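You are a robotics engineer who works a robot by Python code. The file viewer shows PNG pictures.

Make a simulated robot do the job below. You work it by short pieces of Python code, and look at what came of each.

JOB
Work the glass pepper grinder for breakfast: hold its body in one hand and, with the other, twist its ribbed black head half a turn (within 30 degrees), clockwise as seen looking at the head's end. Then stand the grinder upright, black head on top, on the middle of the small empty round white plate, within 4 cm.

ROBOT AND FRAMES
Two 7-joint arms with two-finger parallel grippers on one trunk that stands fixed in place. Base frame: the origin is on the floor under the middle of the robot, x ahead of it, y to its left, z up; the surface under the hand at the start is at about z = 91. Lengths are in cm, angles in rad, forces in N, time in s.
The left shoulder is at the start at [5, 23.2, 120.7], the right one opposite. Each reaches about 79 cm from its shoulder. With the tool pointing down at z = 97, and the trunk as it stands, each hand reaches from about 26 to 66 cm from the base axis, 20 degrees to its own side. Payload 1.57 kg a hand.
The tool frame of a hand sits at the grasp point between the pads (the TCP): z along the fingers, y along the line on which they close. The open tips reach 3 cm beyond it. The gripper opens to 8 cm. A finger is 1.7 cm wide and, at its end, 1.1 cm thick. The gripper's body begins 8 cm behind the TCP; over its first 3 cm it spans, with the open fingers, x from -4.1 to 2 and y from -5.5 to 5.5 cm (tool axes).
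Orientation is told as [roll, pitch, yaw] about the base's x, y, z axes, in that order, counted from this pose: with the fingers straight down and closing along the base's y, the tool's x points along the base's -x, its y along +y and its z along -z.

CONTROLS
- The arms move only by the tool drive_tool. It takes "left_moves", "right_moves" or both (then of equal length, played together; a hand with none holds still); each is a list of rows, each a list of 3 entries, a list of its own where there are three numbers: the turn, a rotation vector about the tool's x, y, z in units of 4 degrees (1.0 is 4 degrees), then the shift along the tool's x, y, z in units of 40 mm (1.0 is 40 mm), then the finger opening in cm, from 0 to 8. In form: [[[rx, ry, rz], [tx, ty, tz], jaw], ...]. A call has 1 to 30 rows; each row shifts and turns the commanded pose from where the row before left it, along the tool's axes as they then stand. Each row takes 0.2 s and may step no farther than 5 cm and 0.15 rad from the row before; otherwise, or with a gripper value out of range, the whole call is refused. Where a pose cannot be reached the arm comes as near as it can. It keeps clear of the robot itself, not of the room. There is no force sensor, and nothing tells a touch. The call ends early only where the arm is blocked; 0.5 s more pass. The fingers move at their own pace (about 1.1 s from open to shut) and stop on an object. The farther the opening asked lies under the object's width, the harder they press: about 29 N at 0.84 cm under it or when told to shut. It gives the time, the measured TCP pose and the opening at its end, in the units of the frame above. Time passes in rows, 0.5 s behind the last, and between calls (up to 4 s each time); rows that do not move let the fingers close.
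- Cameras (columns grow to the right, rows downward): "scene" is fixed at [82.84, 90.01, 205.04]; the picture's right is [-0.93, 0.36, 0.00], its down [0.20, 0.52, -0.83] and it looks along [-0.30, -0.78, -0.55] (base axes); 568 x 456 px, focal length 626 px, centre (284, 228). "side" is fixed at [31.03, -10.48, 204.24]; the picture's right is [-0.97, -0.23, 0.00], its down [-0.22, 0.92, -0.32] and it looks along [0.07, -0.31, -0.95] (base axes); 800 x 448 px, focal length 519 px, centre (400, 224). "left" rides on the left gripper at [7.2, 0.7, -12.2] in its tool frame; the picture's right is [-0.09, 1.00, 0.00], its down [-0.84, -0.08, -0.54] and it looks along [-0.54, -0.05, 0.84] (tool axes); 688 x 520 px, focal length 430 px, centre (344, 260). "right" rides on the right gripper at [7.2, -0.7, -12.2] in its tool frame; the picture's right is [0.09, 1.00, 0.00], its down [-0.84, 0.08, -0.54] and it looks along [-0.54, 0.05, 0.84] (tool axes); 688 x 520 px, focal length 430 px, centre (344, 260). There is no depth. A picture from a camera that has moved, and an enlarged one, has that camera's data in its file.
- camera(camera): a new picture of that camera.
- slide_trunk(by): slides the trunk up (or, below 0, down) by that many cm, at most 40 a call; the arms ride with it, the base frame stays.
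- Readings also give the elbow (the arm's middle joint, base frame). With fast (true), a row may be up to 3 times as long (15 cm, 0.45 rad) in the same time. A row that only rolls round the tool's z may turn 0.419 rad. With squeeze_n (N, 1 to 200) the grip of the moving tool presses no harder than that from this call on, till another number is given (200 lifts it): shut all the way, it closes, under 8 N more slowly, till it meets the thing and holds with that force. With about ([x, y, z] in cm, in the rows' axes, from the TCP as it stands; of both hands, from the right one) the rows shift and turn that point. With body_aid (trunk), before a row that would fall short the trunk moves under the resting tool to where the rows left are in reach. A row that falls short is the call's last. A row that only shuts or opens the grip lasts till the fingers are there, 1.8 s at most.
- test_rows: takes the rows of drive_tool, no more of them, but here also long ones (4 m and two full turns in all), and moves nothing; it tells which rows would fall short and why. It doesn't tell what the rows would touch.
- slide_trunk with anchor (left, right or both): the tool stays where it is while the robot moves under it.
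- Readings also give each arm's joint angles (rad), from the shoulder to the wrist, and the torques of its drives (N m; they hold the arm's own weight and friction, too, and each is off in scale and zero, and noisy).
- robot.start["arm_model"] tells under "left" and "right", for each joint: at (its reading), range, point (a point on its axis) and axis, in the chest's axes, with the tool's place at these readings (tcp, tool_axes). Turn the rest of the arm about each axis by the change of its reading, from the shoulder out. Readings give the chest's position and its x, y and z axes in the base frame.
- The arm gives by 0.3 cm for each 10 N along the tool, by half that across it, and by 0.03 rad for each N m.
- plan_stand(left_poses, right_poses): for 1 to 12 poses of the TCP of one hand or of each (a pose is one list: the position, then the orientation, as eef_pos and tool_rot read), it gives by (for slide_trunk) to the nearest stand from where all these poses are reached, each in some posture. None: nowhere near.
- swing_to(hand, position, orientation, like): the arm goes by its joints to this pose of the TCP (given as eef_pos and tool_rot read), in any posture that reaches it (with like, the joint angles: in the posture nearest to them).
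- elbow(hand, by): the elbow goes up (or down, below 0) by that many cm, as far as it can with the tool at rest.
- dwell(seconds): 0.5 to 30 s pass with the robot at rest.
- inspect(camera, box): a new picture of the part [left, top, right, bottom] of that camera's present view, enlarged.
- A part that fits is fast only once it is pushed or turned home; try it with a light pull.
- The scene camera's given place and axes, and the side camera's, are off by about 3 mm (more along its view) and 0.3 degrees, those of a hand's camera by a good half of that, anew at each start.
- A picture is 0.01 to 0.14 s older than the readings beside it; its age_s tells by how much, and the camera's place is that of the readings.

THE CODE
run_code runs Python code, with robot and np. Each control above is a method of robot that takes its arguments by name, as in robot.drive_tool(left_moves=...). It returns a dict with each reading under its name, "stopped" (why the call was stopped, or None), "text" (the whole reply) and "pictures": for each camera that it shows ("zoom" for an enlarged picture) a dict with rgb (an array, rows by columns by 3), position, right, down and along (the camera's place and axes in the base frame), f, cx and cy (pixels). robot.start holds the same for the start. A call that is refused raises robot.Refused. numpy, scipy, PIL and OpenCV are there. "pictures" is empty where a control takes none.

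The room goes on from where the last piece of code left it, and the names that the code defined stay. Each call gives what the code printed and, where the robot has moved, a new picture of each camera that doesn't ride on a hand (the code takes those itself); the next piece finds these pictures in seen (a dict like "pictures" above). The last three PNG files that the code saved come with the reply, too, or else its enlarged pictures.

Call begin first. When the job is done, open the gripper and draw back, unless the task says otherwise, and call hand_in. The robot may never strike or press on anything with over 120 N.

Request:
begin()

```text
The code runs in /workdir/runs/start0.
time: 0.0
left_eef_pos: [28.18, -3.32, 133.4]
left_tool_rot: [-0.002, 0.0, 0.0]
left_width: 7.99
left_joint angles: [2.321, 0.019, -1.255, 1.279, -0.869, 2.011, -1.593]
left_joint torques: [7.27, 4.21, 3.83, -2.97, -0.11, 0.01, 0.05]
left_elbow: [26.32, 22.19, 141.12]
right_eef_pos: [26.45, -31.48, 129.9]
right_tool_rot: [0.0, 0.0, -0.001]
right_width: 7.99
right_joint angles: [0.148, 2.258, 0.541, 1.855, -0.658, 1.899, -2.546]
right_joint torques: [3.84, 6.23, 3.13, -2.7, 0.03, 0.07, -0.01]
right_elbow: [3.87, -45.26, 139.96]
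trunk travel left (down, up): [-37.5, 6.8]
chest position: [-0.07, -0.06, 120.58]
chest axes: [[1.0, 0.0, 0.0], [0.0, 1.0, 0.0], [0.0, 0.0, 1.0]]
at 0 s; pictures: scene, side
```

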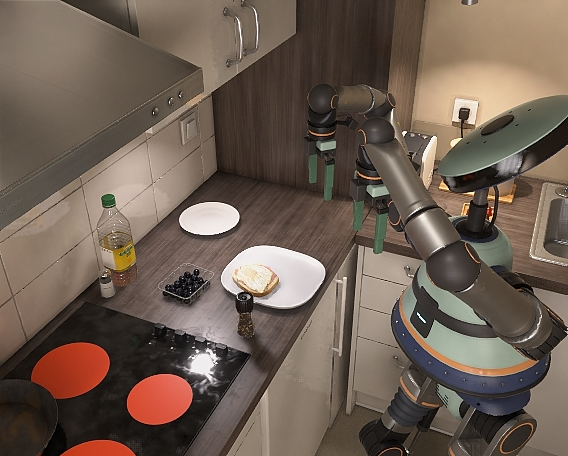

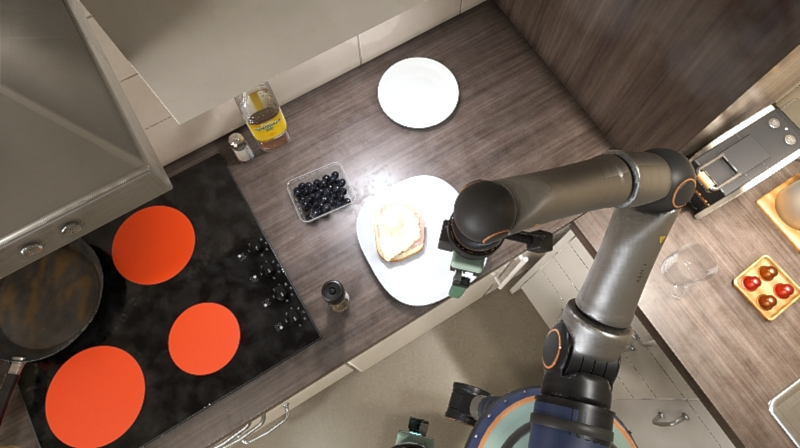

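```python
import json
print({k:v for k,v in robot.start.items() if k not in('pictures','text')})
from PIL import Image
for k,p in robot.start['pictures'].items():
    print(k,{a:b for a,b in p.items() if a!='rgb'})
r=robot.inspect(camera='scene',box=[205,275,285,350])
z1=r['pictures']['zoom']
r=robot.inspect(camera='side',box=[295,255,375,335])
z2=r['pictures']['zoom']
print(z1['rgb'].shape, {a:b for a,b in z1.items() if a!='rgb'})
```

```text
{'stopped': None, 'time': 0.0, 'left_eef_pos': [28.18, -3.32, 133.4], 'left_tool_rot': [-0.002, 0.0, 0.0], 'left_width': 7.99, 'left_joint angles': [2.321, 0.019, -1.255, 1.279, -0.869, 2.011, -1.593], 'left_joint torques': [7.27, 4.21, 3.83, -2.97, -0.11, 0.01, 0.05], 'left_elbow': [26.32, 22.19, 141.12], 'right_eef_pos': [26.45, -31.48, 129.9], 'right_tool_rot': [0.0, 0.0, -0.001], 'right_width': 7.99, 'right_joint angles': [0.148, 2.258, 0.541, 1.855, -0.658, 1.899, -2.546], 'right_joint torques': [3.84, 6.23, 3.13, -2.7, 0.03, 0.07, -0.01], 'right_elbow': [3.87, -45.26, 139.96], 'trunk travel left (down, up)': [-37.5, 6.8], 'chest position': [-0.07, -0.06, 120.58], 'chest axes': [[1.0, 0.0, 0.0], [0.0, 1.0, 0.0], [0.0, 0.0, 1.0]], 'arm_model': {'left': {'at': [2.32129, 0.01955, -1.25559, 1.27845, -0.86917, 2.00992, -1.59331], 'range': [[-1.15192, 2.96706], [-0.40143, 2.56563], [-2.56563, 2.56563], [0.03491, 2.51327], [-2.86234, 2.86234], [-2.00713, 2.00713], [-3.00197, 3.00197]], 'point': [[5.0, 16.77, 0.0], [5.0, 23.21, 0.0], [11.46, 23.38, 6.02], [26.14, 21.88, 20.56], [27.85, 14.22, 25.61], [28.26, -3.31, 33.86], [28.26, -3.31, 28.36]], 'axis': [[0.0, -1.0, 0.0], [-0.682, 0.0, 0.7314], [-0.7312, -0.0196, -0.6818], [0.6528, -0.31, -0.6912], [-0.0212, 0.9046, -0.4258], [0.9997, 0.0234, -0.0002], [0.0002, 0.0007, 1.0]], 'slides':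 [False, False, False, False, False, False, False], 'tcp': [28.25, -3.33, 12.86], 'tool_axes': [[-1.0, -0.0008, 0.0002], [-0.0008, 1.0, -0.0007], [-0.0002, -0.0007, -1.0]]}, 'right': {'at': [0.14835, 2.25846, 0.54123, 1.85616, -0.65816, 1.89962, -2.54609], 'range': [[-1.15192, 2.96706], [-0.40143, 2.56563], [-2.56563, 2.56563], [0.03491, 2.51327], [-2.86234, 2.86234], [-2.00713, 2.00713], [-3.00197, 3.00197]], 'point': [[5.0, -16.77, 0.0], [5.0, -23.21, 0.0], [4.17, -30.04, 5.55], [3.81, -45.31, 19.53], [11.22, -41.77, 23.97], [26.4, -31.47, 30.22], [26.4, -31.47, 24.72]], 'axis': [[0.0, -1.0, 0.0], [-0.989, 0.0, -0.1479], [-0.0938, -0.7727, 0.6277], [-0.6075, 0.544, 0.5788], [0.7833, 0.5313, 0.3227], [-0.5613, 0.8276, 0.0], [-0.0001, -0.0001, -1.0]], 'slides': [False, False, False, False, False, False, False], 'tcp': [26.4, -31.47, 9.22], 'tool_axes': [[-1.0, -0.0005, 0.0001], [-0.0005, 1.0, -0.0001], [-0.0001, -0.0001, -1.0]]}}}
scene {'position': array([ 82.84,  90.01, 205.04]), 'right': array([-0.9335,  0.3586,  0.    ]), 'down': array([ 0.1979,  0.5151, -0.834 ]), 'along': array([-0.2991, -0.7785, -0.5518]), 'f': 626.4, 'cx': 284.0, 'cy': 228.0, 'age_s': 0.131}
right {'position': array([ 19.15, -31.99, 142.15]), 'right': array([-9.200e-02,  9.958e-01,  3.000e-04]), 'down': array([0.8354, 0.077 , 0.5442]), 'along': array([ 0.5419,  0.0503, -0.8389]), 'f': 430.2, 'cx': 344.0, 'cy': 260.0, 'age_s': 0.106}
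left {'position': array([ 21.03,  -2.61, 145.71]), 'right': array([ 9.060e-02,  9.959e-01, -8.000e-04]), 'down': array([ 0.8373, -0.0756,  0.5415]), 'along': array([ 0.5392, -0.0498, -0.8407]), 'f': 430.2, 'cx': 344.0, 'cy': 260.0, 'age_s': 0.114}
side {'position': array([ 31.03, -10.48, 204.24]), 'right': array([-0.9724, -0.2332,  0.    ]), 'down': array([-0.221 ,  0.9214, -0.3198]), 'along': array([ 0.0746, -0.311 , -0.9475]), 'f': 519.0, 'cx': 400.0, 'cy': 224.0, 'age_s': 0.119}
(456, 568, 3) {'position': array([ 82.84,  90.01, 205.04]), 'right': array([-0.9335,  0.3586,  0.    ]), 'down': array([ 0.1979,  0.5151, -0.834 ]), 'along': array([-0.2991, -0.7785, -0.5518]), 'f': 3808.7, 'cx': 521.1, 'cy': -285.8, 'age_s': 0.131}
at 0 s; pictures: 002_zoom.png, 003_zoom.png
```

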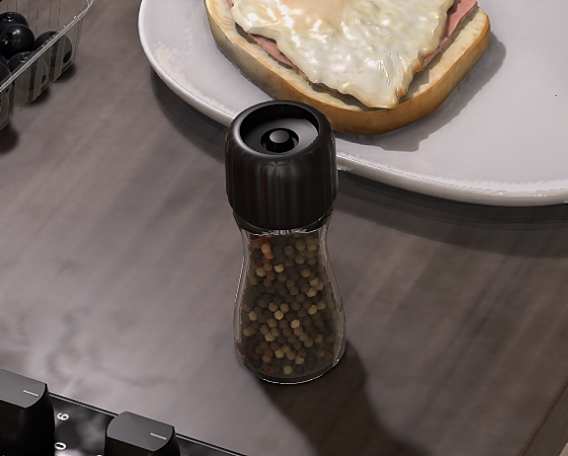

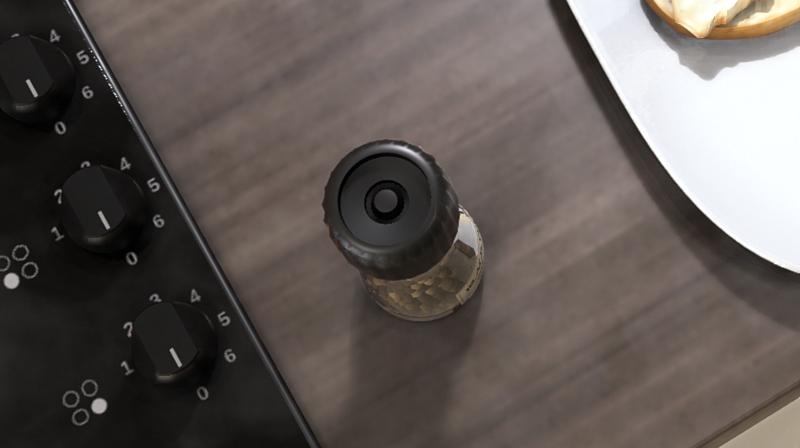

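```python
from scipy.spatial.transform import Rotation as Rot
def ray(p,u,v):
    d=np.array(p['along'])+np.array(p['right'])*(u-p['cx'])/p['f']+np.array(p['down'])*(v-p['cy'])/p['f']
    return np.array(p['position'],float),d/np.linalg.norm(d)
def onz(p,u,v,z):
    o,d=ray(p,u,v); return o+d*(z-o[2])/d[2]
def tri(*obs):
    A=np.zeros((3,3));b=np.zeros(3);rs=[]
    for p,u,v in obs:
        o,d=ray(p,u,v);M=np.eye(3)-np.outer(d,d);A+=M;b+=M@o;rs.append((o,M))
    x=np.linalg.solve(A,b)
    return x,[round(float(np.linalg.norm(M@(x-o))),2) for o,M in rs]
def proj(p,x):
    d=np.array(x)-np.array(p['position']);z=d@p['along']
    return np.array([p['cx']+p['f']*(d@p['right'])/z,p['cy']+p['f']*(d@p['down'])/z])
np.set_printoptions(precision=2,suppress=True)
S=robot.start['pictures']['scene'];D=robot.start['pictures']['side']
print('top',tri((z1,279,127),(z2,385,196)))
print('knob',tri((z1,280,137),(z2,385,200)))
print('base', onz(z1,290,352,91), onz(z2,424,263,91))
print('plate',tri((S,209.5,218),(D,418.5,92.5)))
print('big plate',tri((S,273,276),(D,420,240)))
print('berries',tri((S,186,283),(D,320,193)))
print('bottle cap',tri((S,108,198),(D,250,75)))
print('salt',tri((S,104,275),(D,235,140)))
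for n,u,v in [('stove corner',320,339),('stove c2',222,153),('edge',348,362),('edge2',575,222),('wallcorner',493,2)]: print(n,onz(D,u,v,91))
for n,u,v in [('stove corner',251,354),('edge',356,237),('wallcorner',218,171)]: print(n,onz(S,u,v,91))
Image.fromarray(robot.start['pictures']['left']['rgb']).save('l.png');Image.fromarray(robot.start['pictures']['right']['rgb']).save('r.png')
```

```text
top (array([ 48.57, -27.02, 104.23]), [0.0, 0.0])
knob (array([ 48.59, -26.95, 103.76]), [0.03, 0.03])
base [ 48.32 -27.75  91.  ] [ 48.68 -27.01  91.  ]
plate (array([ 43.33, -80.87,  94.02]), [0.11, 0.11])
big plate (array([ 34.61, -44.04,  94.25]), [0.11, 0.11])
berries (array([ 58.97, -49.35,  94.76]), [0.09, 0.09])
bottle cap (array([ 74.29, -62.41, 117.96]), [0.99, 0.99])
salt (array([ 80.2 , -55.76,  98.92]), [0.16, 0.16])
stove corner [ 50.55 -18.36  91.  ]
stove c2 [ 85.95 -55.22  91.  ]
edge [ 43.45 -15.16  91.  ]
edge2 [  0.82 -57.53  91.  ]
wallcorner [  30.32 -114.81   91.  ]
stove corner [ 49.54 -19.94  91.  ]
edge [  1.21 -57.63  91.  ]
wallcorner [  30.42 -116.82   91.  ]
at 0 s; pictures: l.png, r.png
```

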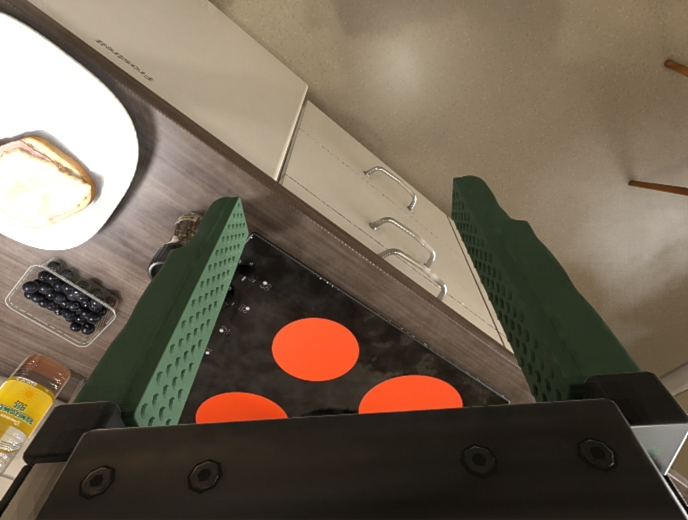

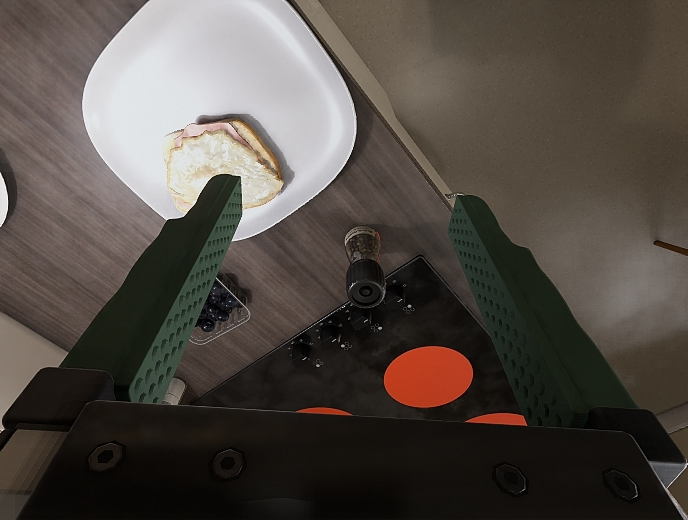

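```python
R0=np.diag([-1.,1,-1])
def rpy2R(r): return Rot.from_euler('xyz',r).as_matrix()@R0
def R2rpy(R): return Rot.from_matrix(R@R0.T).as_euler('xyz')
def side_R(az,t):
    az=np.radians(az);t=np.radians(t)
    z=np.array([np.cos(az)*np.cos(t),np.sin(az)*np.cos(t),-np.sin(t)])
    x=np.array([np.cos(az)*np.sin(t),np.sin(az)*np.sin(t),np.cos(t)])
    return np.column_stack([x,np.cross(z,x),z])
def down_R(yaw): return rpy2R([0,0,np.radians(yaw)])
state={k:v for k,v in robot.start.items() if k!='pictures'}
def upd(r):
    for k,v in r.items():
        if k not in('pictures','text'): state[k]=v
    return r
def pose(h): return np.array(state[h+'_eef_pos'],float),rpy2R(state[h+'_tool_rot'])
def mkrows(p0,Ra,p1,Rb,jaw,step=2.5,astep=0.1,n=None,ease=False):
    rv=Rot.from_matrix(Ra.T@Rb).as_rotvec();p0=np.array(p0,float);p1=np.array(p1,float)
    if n is None: n=max(1,int(np.ceil(max(np.linalg.norm(p1-p0)/step,np.linalg.norm(rv)/astep))))
    s=np.arange(n+1)/n
    if ease: s=0.5*s+0.5*(0.5-0.5*np.cos(np.pi*s))
    rows=[];pp=p0;Rp=Ra
    for a in s[1:]:
        p=p0+(p1-p0)*a;R=Ra@Rot.from_rotvec(rv*a).as_matrix()
        rows.append([(Rot.from_matrix(Rp.T@R).as_rotvec()/np.radians(4)).tolist(),(Rp.T@(p-pp)/4).tolist(),float(jaw)])
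        pp,Rp=p,R
    return rows
def show(h=None):
    for hh in ([h] if h else ['left','right']):
        print(hh,state[hh+'_eef_pos'],state[hh+'_tool_rot'],'w',state[hh+'_width'],'q',state[hh+'_joint angles'],'tau',state[hh+'_joint torques'],'elb',state[hh+'_elbow'])
    print('t',state['time'],'chest',state['chest position'],'stopped',state['stopped'])
def P(p,R): return [float(a) for a in list(p)+list(R2rpy(R))]
print('hood corner',tri((S,202,92),(D,172,188)),tri((S,202,68),(D,172,188)))
print('cab corner',tri((S,204,95),(D,180,123)))
print('panel end',onz(D,612,148,91.5))
for u,v in [(357,230),(370,270),(395,300),(420,305),(445,298),(420,175),(380,190)]: print('bigplate',onz(D,u,v,94))
for u,v in [(378,92),(459,92),(418,57),(418,128)]: print('plate',onz(D,u,v,93.5))
for u,v in [(283,325),(268,300),(257,276),(243,255)]: print('knob',onz(D,u,v,94))
for az in (-10,-25,-40):
  for t in (10,20):
    print(az,t,robot.plan_stand(right_poses=[P([48.6,-27,97],side_R(az,t)),P([43.3,-80.9,98],side_R(-56,t))])['text'])
```

```text
hood corner (array([ 56.  , -23.64, 159.94]), [0.21, 0.21]) (array([ 54.85, -22.99, 164.15]), [1.34, 1.34])
cab corner (array([ 56.12, -29.24, 158.73]), [2.05, 2.05])
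panel end [ -5.3  -78.22  91.5 ]
bigplate [ 48.72 -43.05  94.  ]
bigplate [ 43.59 -34.86  94.  ]
bigplate [ 36.75 -29.75  94.  ]
bigplate [ 31.32 -29.95  94.  ]
bigplate [ 26.45 -32.66  94.  ]
bigplate [ 38.   -59.39  94.  ]
bigplate [ 46.09 -53.6   94.  ]
plate [ 53.02 -78.94  93.5 ]
plate [ 33.62 -83.59  93.5 ]
plate [ 45.71 -91.19  93.5 ]
plate [ 41.22 -71.5   93.5 ]
knob [ 58.41 -19.12  94.  ]
knob [ 63.13 -23.43  94.  ]
knob [ 67.09 -27.86  94.  ]
knob [ 71.58 -31.63  94.  ]
-10 10 by: -20.0
-10 20 by: -10.0
-25 10 by: -20.0
-25 20 by: -10.0
-40 10 by: -20.0
-40 20 by: -10.0
at 0 s; pictures: scene, side
```

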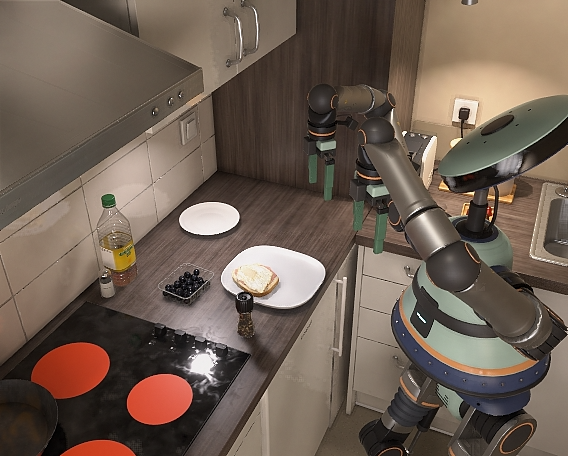

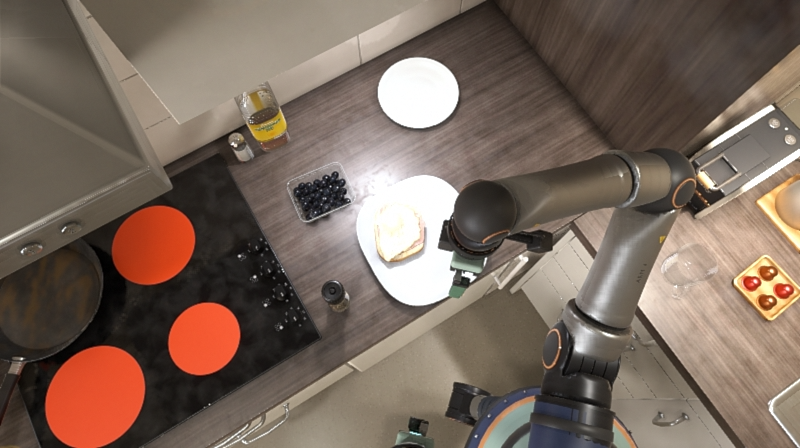

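```python
AM=robot.start['arm_model']
from scipy.optimize import least_squares
def fk(h,q,chest=None):
    m=AM[h]; chest=np.array(state['chest position'] if chest is None else chest,float)
    R=np.eye(3);t=np.zeros(3);pts=[]
    for i in range(7):
        a=np.array(m['axis'][i]);a=a/np.linalg.norm(a);p=np.array(m['point'][i])
        pts.append(R@p+t+chest)
        Ri=Rot.from_rotvec(a*(q[i]-m['at'][i])).as_matrix()
        t=R@(p-Ri@p)+t;R=R@Ri
    return R@np.array(m['tcp'])+t+chest,R@np.array(m['tool_axes']).T,np.array(pts)
def ik(h,p,R,cz,n=40,seed=0,q0=None):
    m=AM[h];lo,hi=np.array(m['range']).T;rng=np.random.default_rng(seed);out=[]
    def f(q):
        a,B,_=fk(h,q,[0,0,cz]);return np.r_[(a-p)/10,Rot.from_matrix(B.T@R).as_rotvec()]
    for k in range(n):
        s=least_squares(f,rng.uniform(lo,hi) if q0 is None else np.clip(q0+rng.normal(0,.3,7),lo+.01,hi-.01),bounds=(lo,hi),max_nfev=60)
        if s.cost<1e-6: out.append((min((s.x-lo).min(),(hi-s.x).min()),s.x))
    out.sort(key=lambda a:-a[0]);return out
for name,p,R in [('grasp',[48.6,-27,97],side_R(-25,15)),('plate',[43.3,-80.9,98],side_R(-56,15)),('plate20',[43.3,-80.9,98],side_R(-56,20)),('twist',[42,-5,100],side_R(30,15))]:
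    for cz in (120.6,110):
        o=ik('right',np.array(p),R,cz,n=12)
        print(name,cz,len(o))
        for mg,q in o[:3]: print('   ',round(mg,2),q,'elb',fk('right',q,[0,0,cz])[2][3])
pts=fk('right',AM['right']['at'])[2];print(np.linalg.norm(pts[3]-pts[1]),np.linalg.norm(pts[5]-pts[3]))
```

```text
grasp 120.6 4
    0.36 [ 0.79  0.88 -1.39  2.14 -0.37 -1.65 -1.44] elb [ 19.64 -44.64 106.54]
    0.33 [ 0.93  0.89 -1.56  2.14 -0.31 -1.68 -1.35] elb [ 21.19 -44.81 108.65]
    0.32 [-0.1  -0.08 -0.13  2.14 -0.76 -0.89 -2.54] elb [  4.05 -20.7   91.21]
grasp 110 6
    0.19 [ 0.56  0.74 -0.77  2.32 -0.31 -1.71 -1.98] elb [ 18.32 -42.01  91.55]
    0.19 [ 0.61  0.77 -0.83  2.32 -0.29 -1.72 -1.93] elb [ 18.79 -42.72  92.67]
    0.19 [ 0.24  0.29 -0.36  2.32 -0.55 -1.48 -2.47] elb [ 13.63 -30.99  82.87]
plate 120.6 4
    1.04 [ 0.08  1.26 -0.22  1.07 -0.15 -0.54 -1.5 ] elb [  7.76 -51.07 111.25]
    1.04 [ 0.16  1.32 -0.4   1.07 -0.15 -0.55 -1.37] elb [  8.09 -51.52 112.85]
    1.04 [ 0.37  1.39 -0.76  1.07 -0.14 -0.56 -1.2 ] elb [  8.79 -51.92 114.89]
plate 110 5
    1.0 [-0.15  1.35  0.23  1.25  0.21 -0.66 -1.93] elb [  6.05 -52.06 103.85]
    0.98 [ 0.92  1.59 -1.17  1.25  0.22 -0.61 -1.54] elb [  6.55 -52.69 109.81]
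    0.76 [ 0.03  1.17  0.34  1.25  0.18 -0.7  -2.24] elb [  7.19 -50.54  99.06]
plate20 120.6 3
    1.04 [ 0.24  1.36 -0.5   1.07  0.09 -0.53 -1.53] elb [  8.33 -51.84 114.25]
    1.04 [ 0.82  1.44 -1.29  1.07  0.08 -0.52 -1.28] elb [  9.48 -52.19 117.2 ]
    0.72 [ 0.12  0.99  0.27  1.07  0.08 -0.57 -2.28] elb [  8.85 -48.17 105.32]
plate20 110 5
    0.98 [ 1.28  1.58 -1.46  1.22  0.44 -0.62 -1.78] elb [  6.68 -52.68 109.74]
    0.98 [ 0.87  1.58 -1.06  1.22  0.44 -0.62 -1.77] elb [  6.7  -52.68 109.86]
    0.68 [ 0.06  1.22  0.29  1.22  0.33 -0.76 -2.32] elb [  7.54 -51.04 100.48]
twist 120.6 7
    0.16 [ 0.39  0.72 -1.03  2.35 -0.26 -0.9  -2.16] elb [ 14.78 -41.36  99.48]
    0.16 [ 0.78  0.82 -1.44  2.35 -0.35 -0.99 -1.8 ] elb [ 20.34 -43.41 105.5 ]
    0.16 [ 0.72  0.81 -1.37  2.35 -0.34 -0.98 -1.85] elb [ 19.51 -43.26 104.52]
twist 110 0
29.516893467978655 28.567985578265752
at 0 s; pictures: none, as the robot has not moved
```

```python
for az in (-40,-25,-10,0):
    print('grasp',az,robot.plan_stand(right_poses=[P([48.6,-27,97],side_R(az,15))])['text'])
for az in (-66,-56,-46):
    print('plate',az,robot.plan_stand(right_poses=[P([43.3,-80.9,98],side_R(az,15))])['text'])
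for p,az in [([42,-5,100],30),([45,-5,102],20),([45,-8,104],10),([46,0,102],30),([44,-10,106],15)]:
    print('twist',p,az,robot.plan_stand(right_poses=[P(p,side_R(az,15))])['text'],
      robot.plan_stand(left_poses=[P(np.array(p)+[0,0,7],down_R(y)) for y in (90,45,0,-45,-90)])['text'])
for p in ([42,-5,107],[45,-5,109],[45,0,109]):
  for y in (0,):
    o=ik('left',np.array(p),down_R(y),120.6,n=12)
    print(p,y,len(o))
    for mg,q in o[:4]: print('   ',round(mg,2),q,'elb',fk('left',q,[0,0,120.6])[2][3])
```

```text
grasp -40 by: 0.0
grasp -25 by: 0.0
grasp -10 by: 0.0
grasp 0 by: 0.0
plate -66 by: -10.0
plate -56 by: -10.0
plate -46 by: -10.0
twist [42, -5, 100] 30 by: 0.0 by: 0.0
twist [45, -5, 102] 20 by: 0.0 by: 0.0
twist [45, -8, 104] 10 by: 0.0 by: 0.0
twist [46, 0, 102] 30 by: 0.0 by: 0.0
twist [44, -10, 106] 15 by: 0.0 by: 0.0
[42, -5, 107] 0 5
    0.44 [ 1.86  0.03 -1.69  1.39 -1.27  1.52 -1.81] elb [ 33.34  22.21 128.81]
    0.42 [ 1.93  0.02 -1.78  1.39  1.96 -1.45  1.31] elb [ 32.77  21.92 130.54]
    0.42 [ 1.8   0.04 -1.61  1.39 -1.34  1.59 -1.79] elb [ 33.77  22.34 127.13]
    0.42 [ 1.79  0.04 -1.6   1.39  1.79 -1.59  1.35] elb [ 33.81  22.36 127.  ]
[45, -5, 109] 0 6
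    0.4 [ 1.85 -0.01 -1.65  1.22 -1.28  1.6  -1.93] elb [ 33.32  21.03 128.65]
    0.39 [ 1.91 -0.01 -1.73  1.22 -1.2   1.54 -1.95] elb [ 32.85  20.85 130.1 ]
    0.31 [ 2.13 -0.09 -2.07  1.22 -0.84  1.34 -2.07] elb [ 30.19  18.84 135.35]
    0.22 [ 2.26 -0.18 -2.28  1.22  2.57 -1.23  0.94] elb [ 27.92  16.49 137.94]
[45, 0, 109] 0 5
    0.52 [ 2.07  0.12 -1.94  1.38 -1.02  1.39 -2.02] elb [ 31.27  24.74 133.97]
    0.5 [ 1.95  0.15 -1.78  1.38  1.97 -1.51  1.18] elb [ 32.48  25.66 131.09]
    0.42 [ 1.87  0.16 -1.66  1.38 -1.28  1.59 -1.93] elb [ 33.16  25.98 129.  ]
    0.18 [ 1.63  0.14 -1.33  1.38  1.58 -1.83  1.25] elb [ 34.35  25.51 122.75]
at 0 s; pictures: scene, side
```

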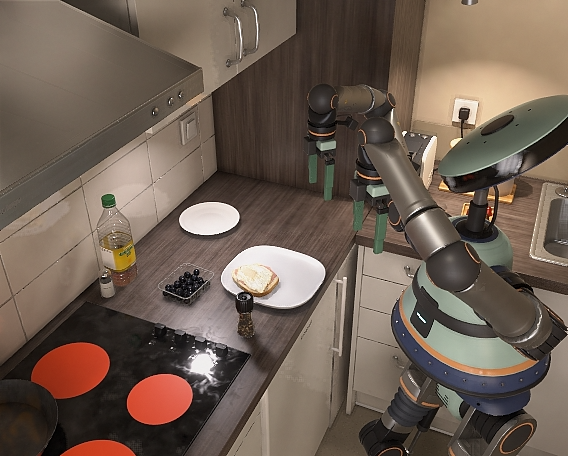

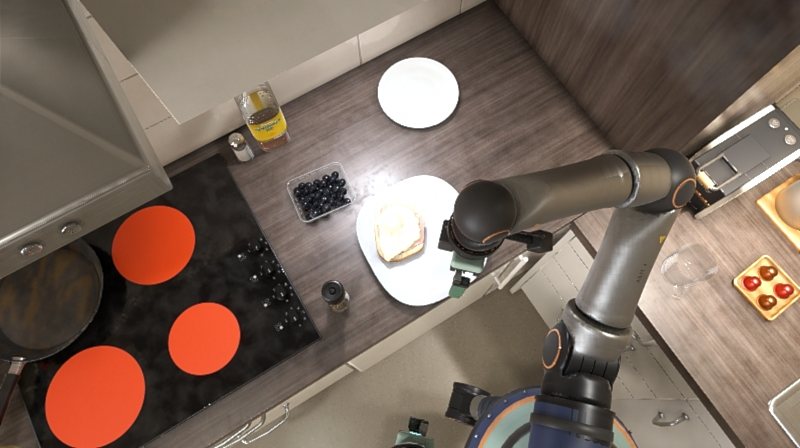

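```python
def go(h,p,R=None,jaw=None,step=2.5,astep=0.1,test=True,ease=False,n=None,**kw):
    p0,Ra=pose(h)
    if R is None:R=Ra
    if jaw is None: jaw=JAW[h]
    JAW[h]=jaw
    rows=mkrows(p0,Ra,p,R,jaw,step,astep,n=n,ease=ease)
    assert len(rows)<=30,len(rows)
    r=upd(robot.drive_tool(**{h+'_moves':rows},**kw));show(h);return r
def test(h,p,R=None,p0=None):
    a,Ra=pose(h)
    if R is None:R=Ra
    rows=mkrows(a,Ra,p,R,JAW[h],4,0.14)
    print(robot.test_rows(**{h+'_moves':rows})['text'])
JAW={'left':8.0,'right':8.0}
test('left',[38,12,128],down_R(0))
for p in ([40,-28,120],[42,-26,115],[44,-30,120]):
    o=ik('right',np.array(p),side_R(-25,15),120.6,n=14,q0=np.array([0.79,0.88,-1.39,2.14,-0.37,-1.65,-1.44]))
    print(p,len(o))
    for mg,q in o[:3]: print('   ',round(mg,2),q,'elb',fk('right',q,[0,0,120.6])[2][3])
```

```text
every row is in reach
[40, -28, 120] 0
[42, -26, 115] 0
[44, -30, 120] 0
at 0 s; pictures: scene, side
```

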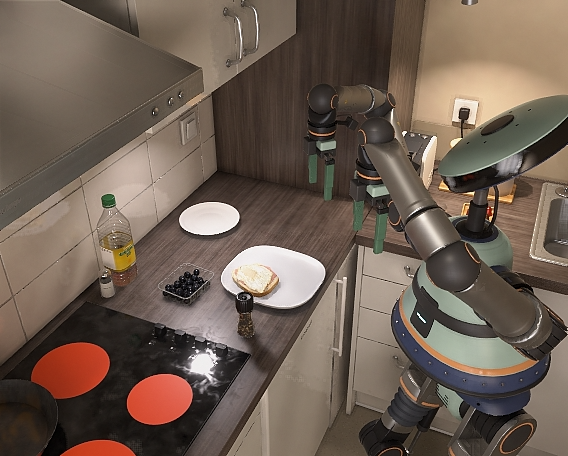

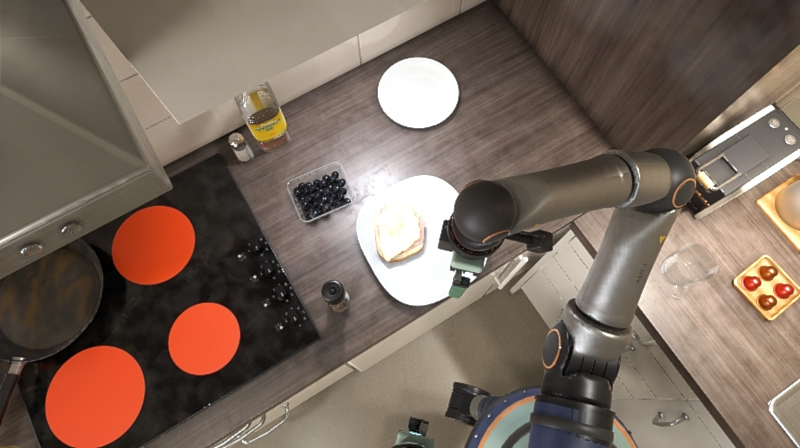

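```python
go('left',[38,14,128],down_R(0))
qg=np.array([0.79,0.88,-1.39,2.14,-0.37,-1.65,-1.44])
for az in (-10,-20):
  R=side_R(az,15);f=np.array([np.cos(np.radians(az)),np.sin(np.radians(az)),0])
  G=np.array([48.6,-27,97])
  for p in (G,G-7*f,G-7*f+[0,0,6],G-4*f+[0,0,14],G+[0,0,18],G+4*f+[0,0,20]):
    o=ik('right',np.array(p),R,120.6,n=8,q0=qg)
    print(az,p,len(o))
    for mg,q in o[:1]: print('   ',round(mg,2),q,'elb',fk('right',q,[0,0,120.6])[2][3])
```

```text
left [37.92, 13.98, 128.14] [-0.004, 0.002, 0.0] w 7.99 q [2.375, 0.541, -1.702, 1.534, -0.88, 1.873, -2.084] tau [8.99, -0.85, 3.98, -3.08, -0.12, 0.05, 0.12] elb [23.31, 36.9, 139.44]
t 2.3 chest [-0.08, -0.06, 120.61] stopped None
-10 [ 48.6 -27.   97. ] 2
    0.31 [ 1.    1.08 -1.67  2.2  -0.39 -1.34 -1.31] elb [ 18.08 -48.24 112.02]
-10 [ 41.71 -25.78  97.  ] 1
    0.11 [ 0.64  1.12 -1.46  2.4  -0.57 -1.46 -1.41] elb [ 13.87 -48.91 109.1 ]
-10 [ 41.71 -25.78 103.  ] 0
-10 [ 44.66 -26.31 111.  ] 0
-10 [ 48.6 -27.  115. ] 3
    0.07 [ 0.92  1.09 -0.86  2.44  0.2  -1.49 -1.89] elb [ 17.64 -48.64 112.55]
-10 [ 52.54 -27.69 117.  ] 5
    0.23 [ 1.15  1.09 -1.03  2.29  0.29 -1.4  -1.88] elb [ 19.33 -48.49 115.4 ]
-20 [ 48.6 -27.   97. ] 0
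-20 [ 42.02 -24.61  97.  ] 3
    0.17 [ 0.83  0.93 -1.63  2.35 -0.47 -1.79 -1.37] elb [ 19.2  -45.53 107.5 ]
-20 [ 42.02 -24.61 103.  ] 1
    0.02 [ 0.58  0.9  -1.16  2.49 -0.45 -1.78 -1.7 ] elb [ 16.42 -45.2  104.56]
-20 [ 44.84 -25.63 111.  ] 0
-20 [ 48.6 -27.  115. ] 2
    0.11 [ 0.96  0.92 -0.92  2.4   0.07 -1.77 -1.89] elb [ 21.41 -45.66 110.7 ]
-20 [ 52.36 -28.37 117.  ] 3
    0.26 [ 1.21  0.98 -1.09  2.26  0.21 -1.64 -1.82] elb [ 22.07 -46.68 115.19]
at 2 s; pictures: scene, side
```

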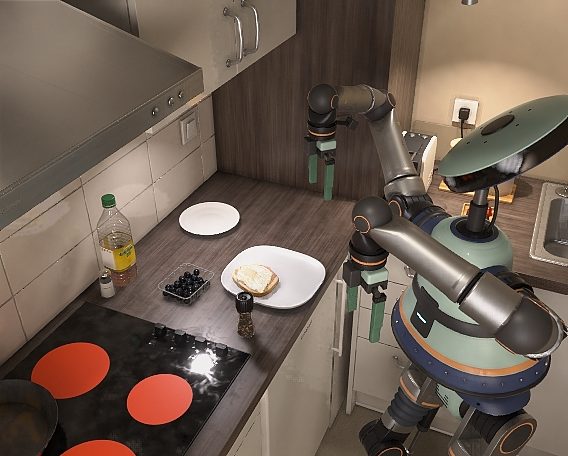

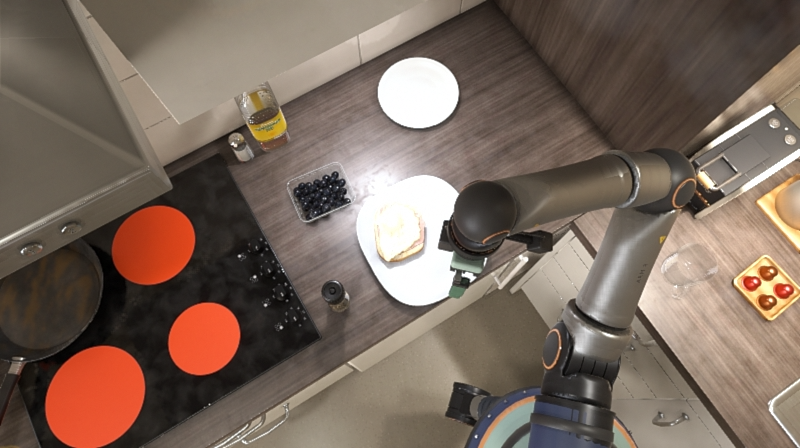

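```python
upd(robot.slide_trunk(by=5));show()
Rg=side_R(-15,15)
pt=np.array([50,-27.4,120.])
cz=state['chest position'][2]
o=ik('right',pt,Rg,cz,n=20,q0=np.array([1.15,1.09,-1.03,2.29,0.29,-1.4,-1.88]))
for mg,q in o[:6]: print('   ',round(mg,2),q,'elb',fk('right',q)[2][3])
qa=np.array(state['right_joint angles']);qb=o[0][1]
for s in np.linspace(0,1,11):
    p,R,pts=fk('right',qa+(qb-qa)*s);print(round(s,1),'tcp',p,'wrist',pts[5],'elb',pts[3],'cam',p+R@[7.2,-.7,-12.2])
```

```text
left [37.98, 14.02, 133.15] [-0.002, 0.002, 0.002] w 7.99 q [2.382, 0.539, -1.716, 1.536, -0.874, 1.866, -2.089] tau [8.83, -0.79, 4.48, -3.46, -0.01, 0.08, 0.02] elb [23.44, 36.52, 144.32]
right [26.49, -31.5, 134.76] [0.0, 0.0, -0.001] w 7.99 q [0.15, 2.258, 0.539, 1.857, -0.658, 1.899, -2.546] tau [3.39, 6.58, 3.43, -2.96, 0.12, 0.18, -0.07] elb [3.61, -45.33, 145.15]
t 3.5 chest [-0.06, -0.04, 125.74] stopped None
    0.14 [ 0.79  0.91 -0.71  2.37  0.09 -1.6  -2.02] elb [ 19.55 -45.78 113.48]
    0.14 [ 0.86  0.96 -0.79  2.37  0.11 -1.6  -1.96] elb [ 19.6  -46.51 115.01]
    0.14 [ 0.89  0.97 -0.83  2.37  0.12 -1.59 -1.94] elb [ 19.61 -46.77 115.61]
    0.14 [ 0.9   0.98 -0.84  2.37  0.12 -1.59 -1.93] elb [ 19.62 -46.87 115.86]
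    0.14 [ 1.02  1.03 -0.98  2.37  0.15 -1.58 -1.85] elb [ 19.68 -47.64 118.06]
    0.14 [ 1.03  1.03 -0.99  2.37  0.16 -1.58 -1.84] elb [ 19.68 -47.67 118.16]
0.0 tcp [ 26.33 -31.53 134.94] wrist [ 26.33 -31.54 155.94] elb [  3.72 -45.36 145.26] cam [ 19.13 -32.23 147.14]
0.1 tcp [ 30.69 -28.13 133.39] wrist [ 26.78 -35.64 152.61] elb [  3.29 -47.89 141.91] cam [ 21.32 -32.36 143.16]
0.2 tcp [ 34.9  -25.14 134.42] wrist [ 27.4  -38.59 148.71] elb [  3.35 -49.93 138.28] cam [ 23.79 -31.37 140.67]
0.3 tcp [ 38.79 -23.71 137.07] wrist [ 28.23 -40.26 144.5 ] elb [  3.92 -51.43 134.47] cam [ 26.41 -30.11 139.67]
0.4 tcp [ 42.37 -24.26 139.88] wrist [ 29.2  -40.61 140.27] elb [  5.   -52.36 130.64] cam [ 29.09 -29.24 139.67]
0.5 tcp [ 45.68 -26.42 141.39] wrist [ 30.22 -39.68 136.28] elb [  6.59 -52.7  126.9 ] cam [ 31.81 -29.01 139.93]
0.6 tcp [ 48.68 -29.12 140.63] wrist [ 31.14 -37.58 132.76] elb [  8.62 -52.44 123.37] cam [ 34.53 -29.19 139.68]
0.7 tcp [ 51.11 -31.13 137.35] wrist [ 31.78 -34.51 129.88] elb [ 11.03 -51.59 120.19] cam [ 37.09 -29.25 138.47]
0.8 tcp [ 52.47 -31.52 132.11] wrist [ 31.95 -30.72 127.71] elb [ 13.72 -50.18 117.43] cam [ 39.21 -28.58 136.22]
0.9 tcp [ 52.2  -30.09 125.93] wrist [ 31.51 -26.51 126.26] elb [ 16.6  -48.22 115.18] cam [ 40.49 -26.87 133.25]
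1.0 tcp [ 49.94 -27.44 120.  ] wrist [ 30.35 -22.19 125.44] elb [ 19.55 -45.78 113.48] cam [ 40.54 -24.2  130.11]
at 4 s; pictures: scene, side
```

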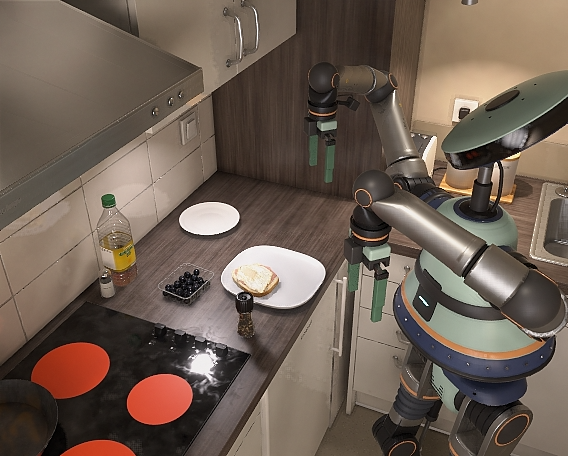

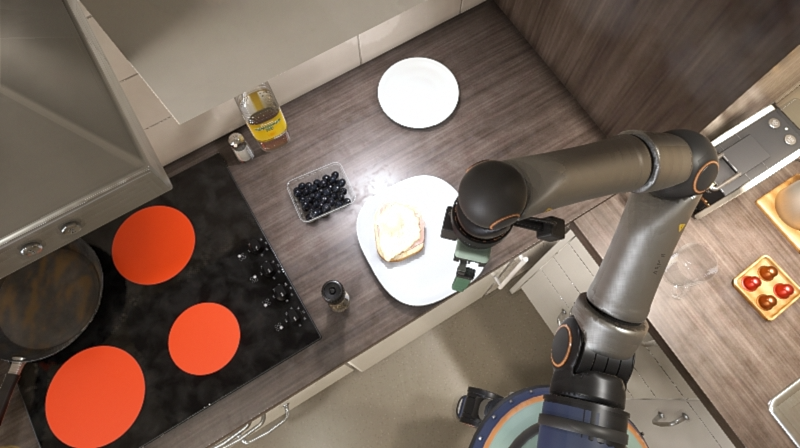

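```python
upd(robot.swing_to(hand='right',position=pt.tolist(),orientation=R2rpy(Rg).tolist(),like=[1.03,1.03,-0.99,2.37,0.16,-1.58,-1.84]));show()
def cam(c,name=None):
    r=upd(robot.camera(camera=c));p=r['pictures'][c]
    Image.fromarray(p['rgb']).save((name or c)+'.png');return p
def zoom(c,box,name=None):
    r=upd(robot.inspect(camera=c,box=[int(b) for b in box]));p=r['pictures']['zoom']
    if name: Image.fromarray(p['rgb']).save(name+'.png')
    return p
c1=cam('right')
```

```text
left [37.94, 13.99, 133.2] [-0.002, 0.0, 0.0] w 7.99 q [2.384, 0.539, -1.719, 1.539, -0.874, 1.862, -2.089] tau [8.63, -0.18, 4.31, -3.49, -0.07, 0.06, 0.03] elb [23.31, 36.86, 144.53]
right [50.08, -27.5, 119.94] [-0.009, 1.308, 2.873] w 7.99 q [1.018, 1.031, -0.974, 2.374, 0.154, -1.578, -1.847] tau [9.01, 2.58, 5.18, 1.21, -0.74, 0.23, -0.08] elb [19.82, -47.74, 118.26]
t 8.5 chest [-0.04, 0.02, 125.8] stopped None
at 8 s; pictures: scene, side, right.png
```

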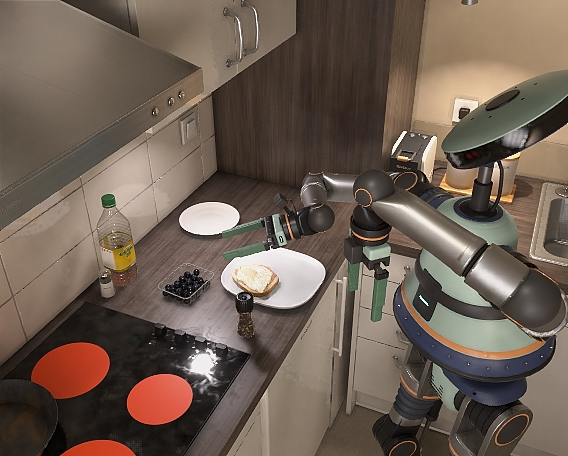

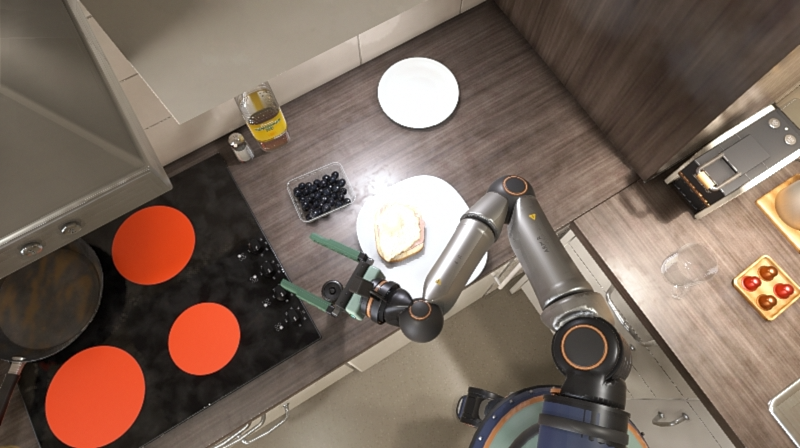

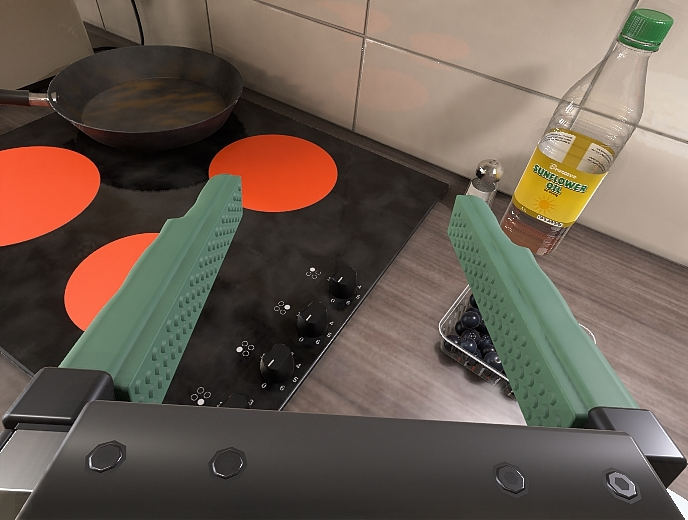

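```python
G=np.array([48.58,-27.0,97.3]);f=np.array([np.cos(np.radians(-15)),np.sin(np.radians(-15)),0])
p1=G-3*f+[0,0,13]
test('right',p1,Rg)
go('right',p1,Rg)
c2=cam('right','r2')
p2=G-7*f+[0,0,5]
test('right',p2,Rg)
```

```text
every row is in reach
right [45.47, -26.1, 110.31] [-0.007, 1.308, 2.873] w 7.99 q [0.744, 1.054, -1.164, 2.454, -0.237, -1.578, -1.648] tau [7.59, 3.19, 4.21, 2.7, -0.88, 0.08, -0.05] elb [16.44, -47.81, 114.55]
t 10.0 chest [-0.05, 0.03, 125.79] stopped None
every row is in reach
at 10 s; pictures: scene, side, r2.png
```

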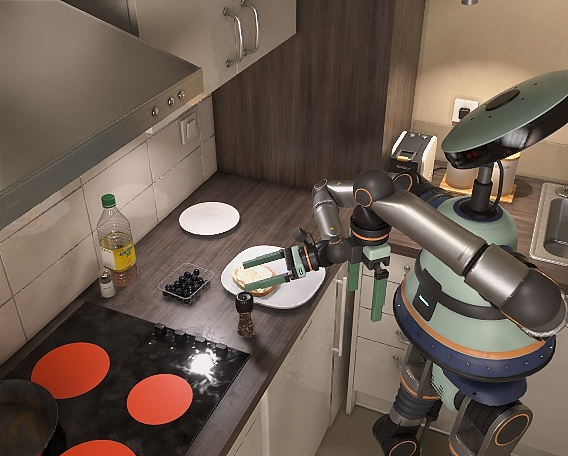

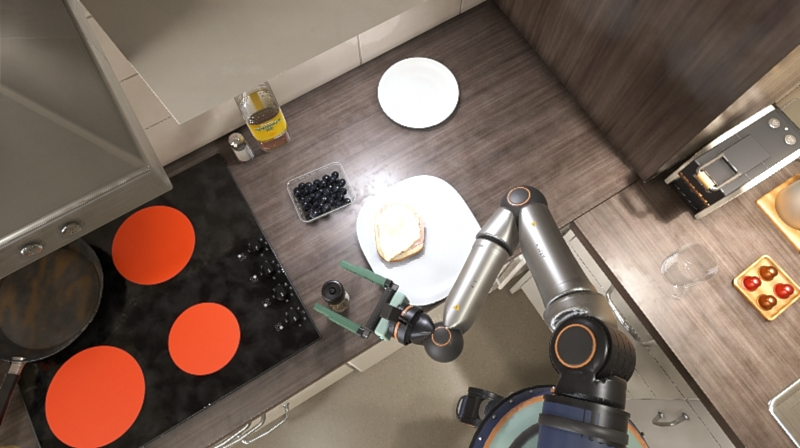

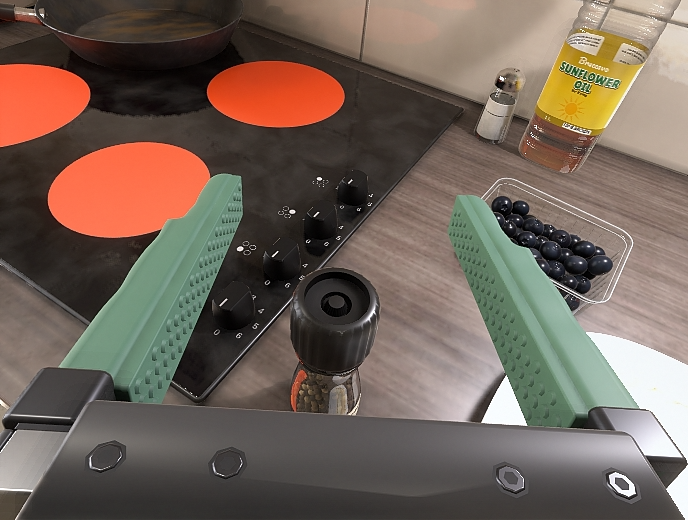

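```python
go('right',p2,Rg)
c3=cam('right','r3')
z3=zoom('right',[220,120,470,400],'z3')
```

```text
right [41.89, -25.14, 102.37] [0.023, 1.309, 2.903] w 7.99 q [0.541, 1.009, -1.325, 2.379, -0.567, -1.574, -1.504] tau [5.6, 3.92, 3.34, 4.12, -0.94, -0.09, -0.04] elb [14.51, -47.37, 111.07]
t 11.3 chest [-0.05, 0.03, 125.8] stopped None
at 12 s; pictures: scene, side, r3.png, z3.png
```

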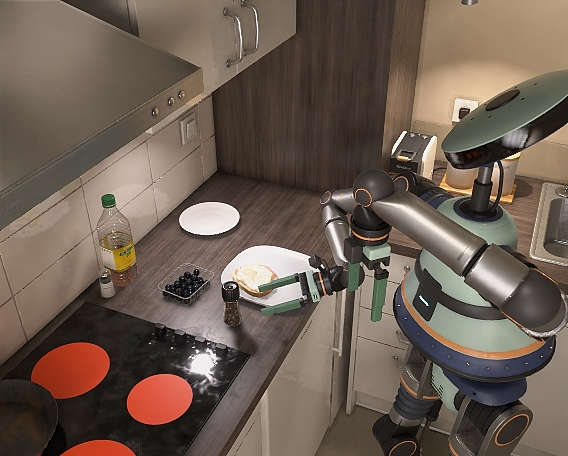

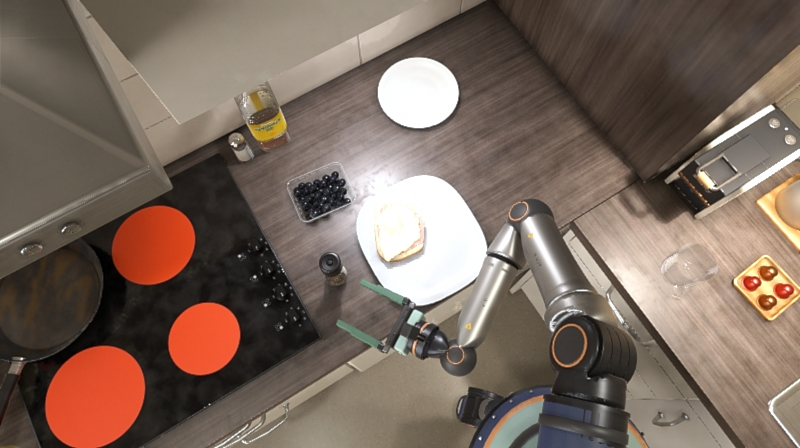

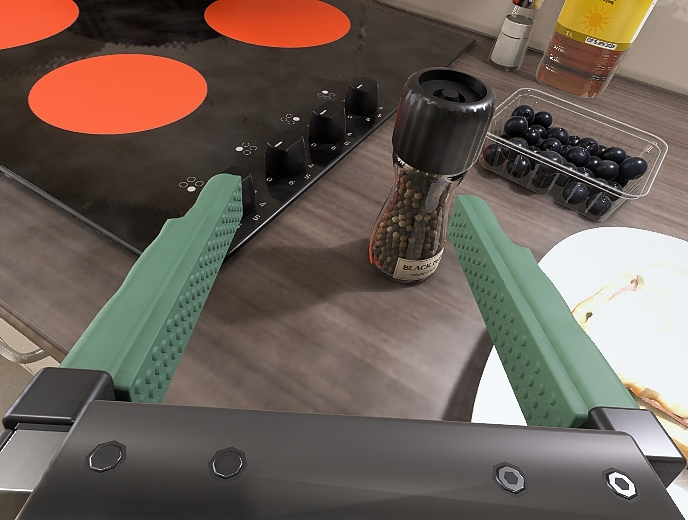

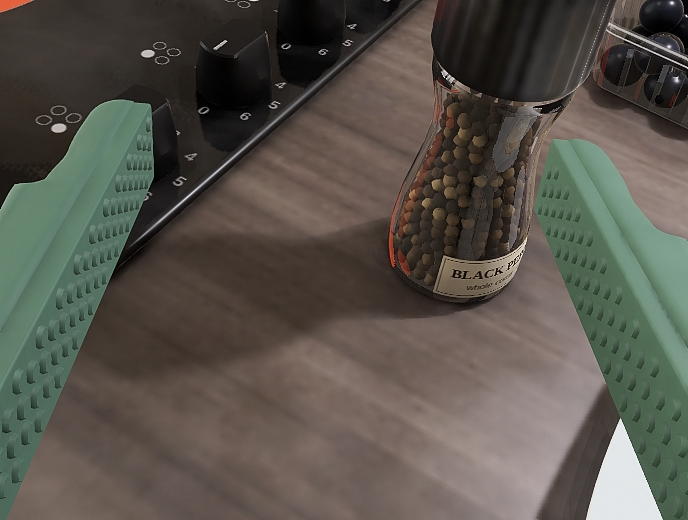

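```python
upd(robot.dwell(seconds=1.5))
za=zoom('scene',[191,265,271,340],'za')
zb=zoom('side',[293,228,373,308],'zb')
zc=zoom('right',[310,50,570,300],'zc')
show('right')
```

```text
right [41.98, -25.01, 102.34] [0.025, 1.308, 2.906] w 7.99 q [0.539, 1.009, -1.326, 2.381, -0.567, -1.576, -1.506] tau [6.13, 4.4, 3.64, 3.87, -0.85, -0.02, -0.03] elb [14.19, -47.36, 111.05]
t 13.1 chest [-0.05, 0.03, 125.79] stopped None
at 13 s; pictures: scene, side, za.png, zb.png, zc.png
```

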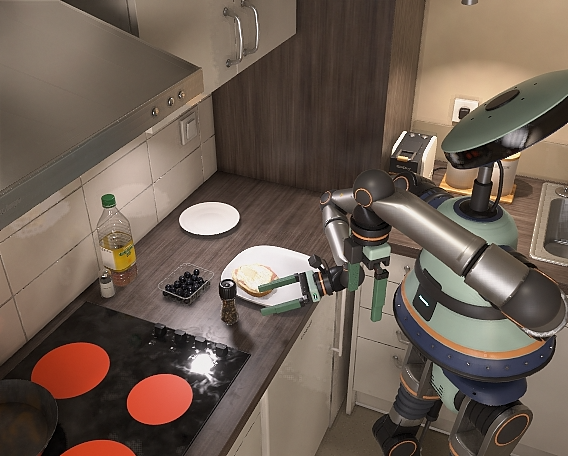

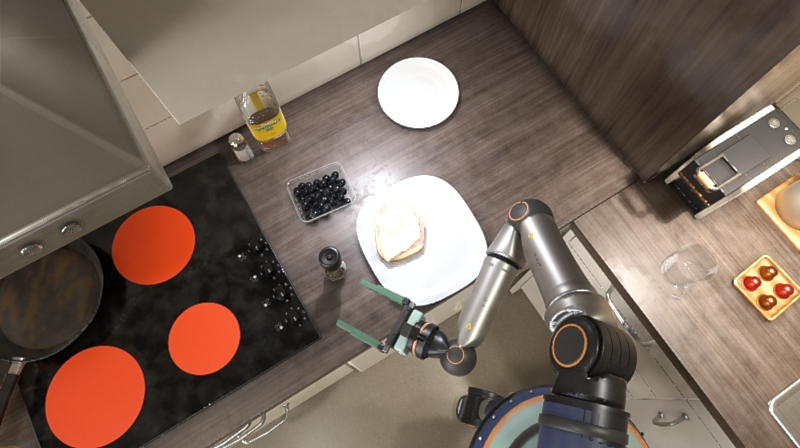

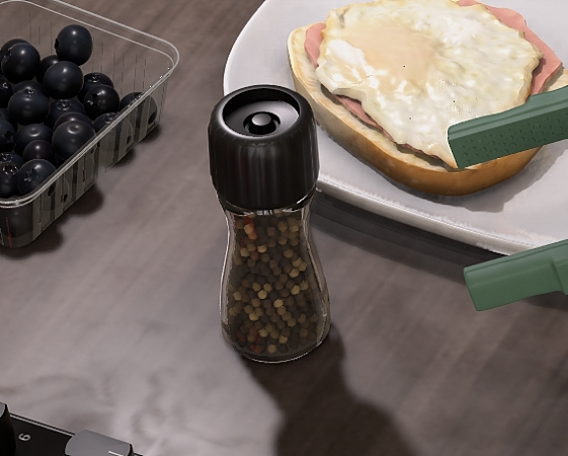

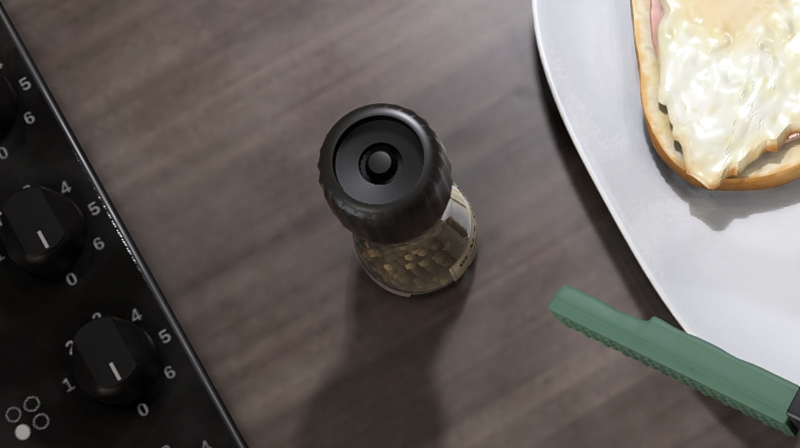

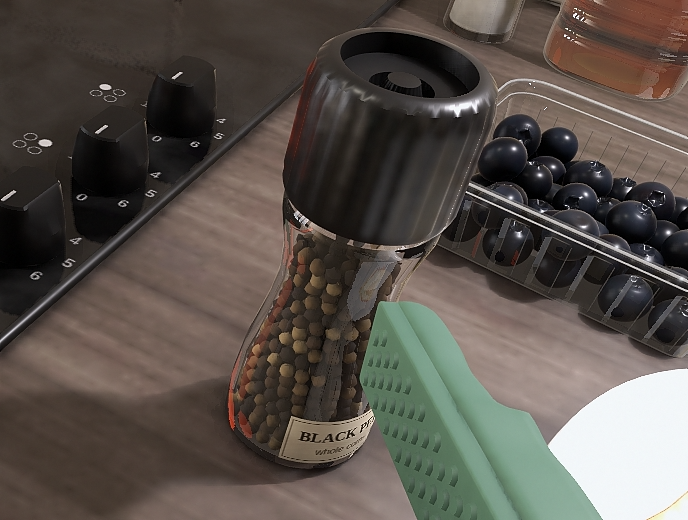

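```python
print('top',tri((za,261,111),(zb,378,153),(zc,410,64)))
print('top2',tri((za,261,111),(zb,378,153)))
upd(robot.dwell(seconds=2))
zb2=zoom('side',[293,228,373,308],'zb')
print(np.abs(zb2['rgb'].astype(float)-zb['rgb']).mean())
c4=cam('right','r4')
```

```text
top (array([ 51.09, -33.74, 103.46]), [0.42, 0.18, 0.44])
top2 (array([ 51.09, -33.6 , 104.1 ]), [0.06, 0.06])
0.8230794270833334
at 15 s; pictures: scene, side, zb.png, r4.png
```

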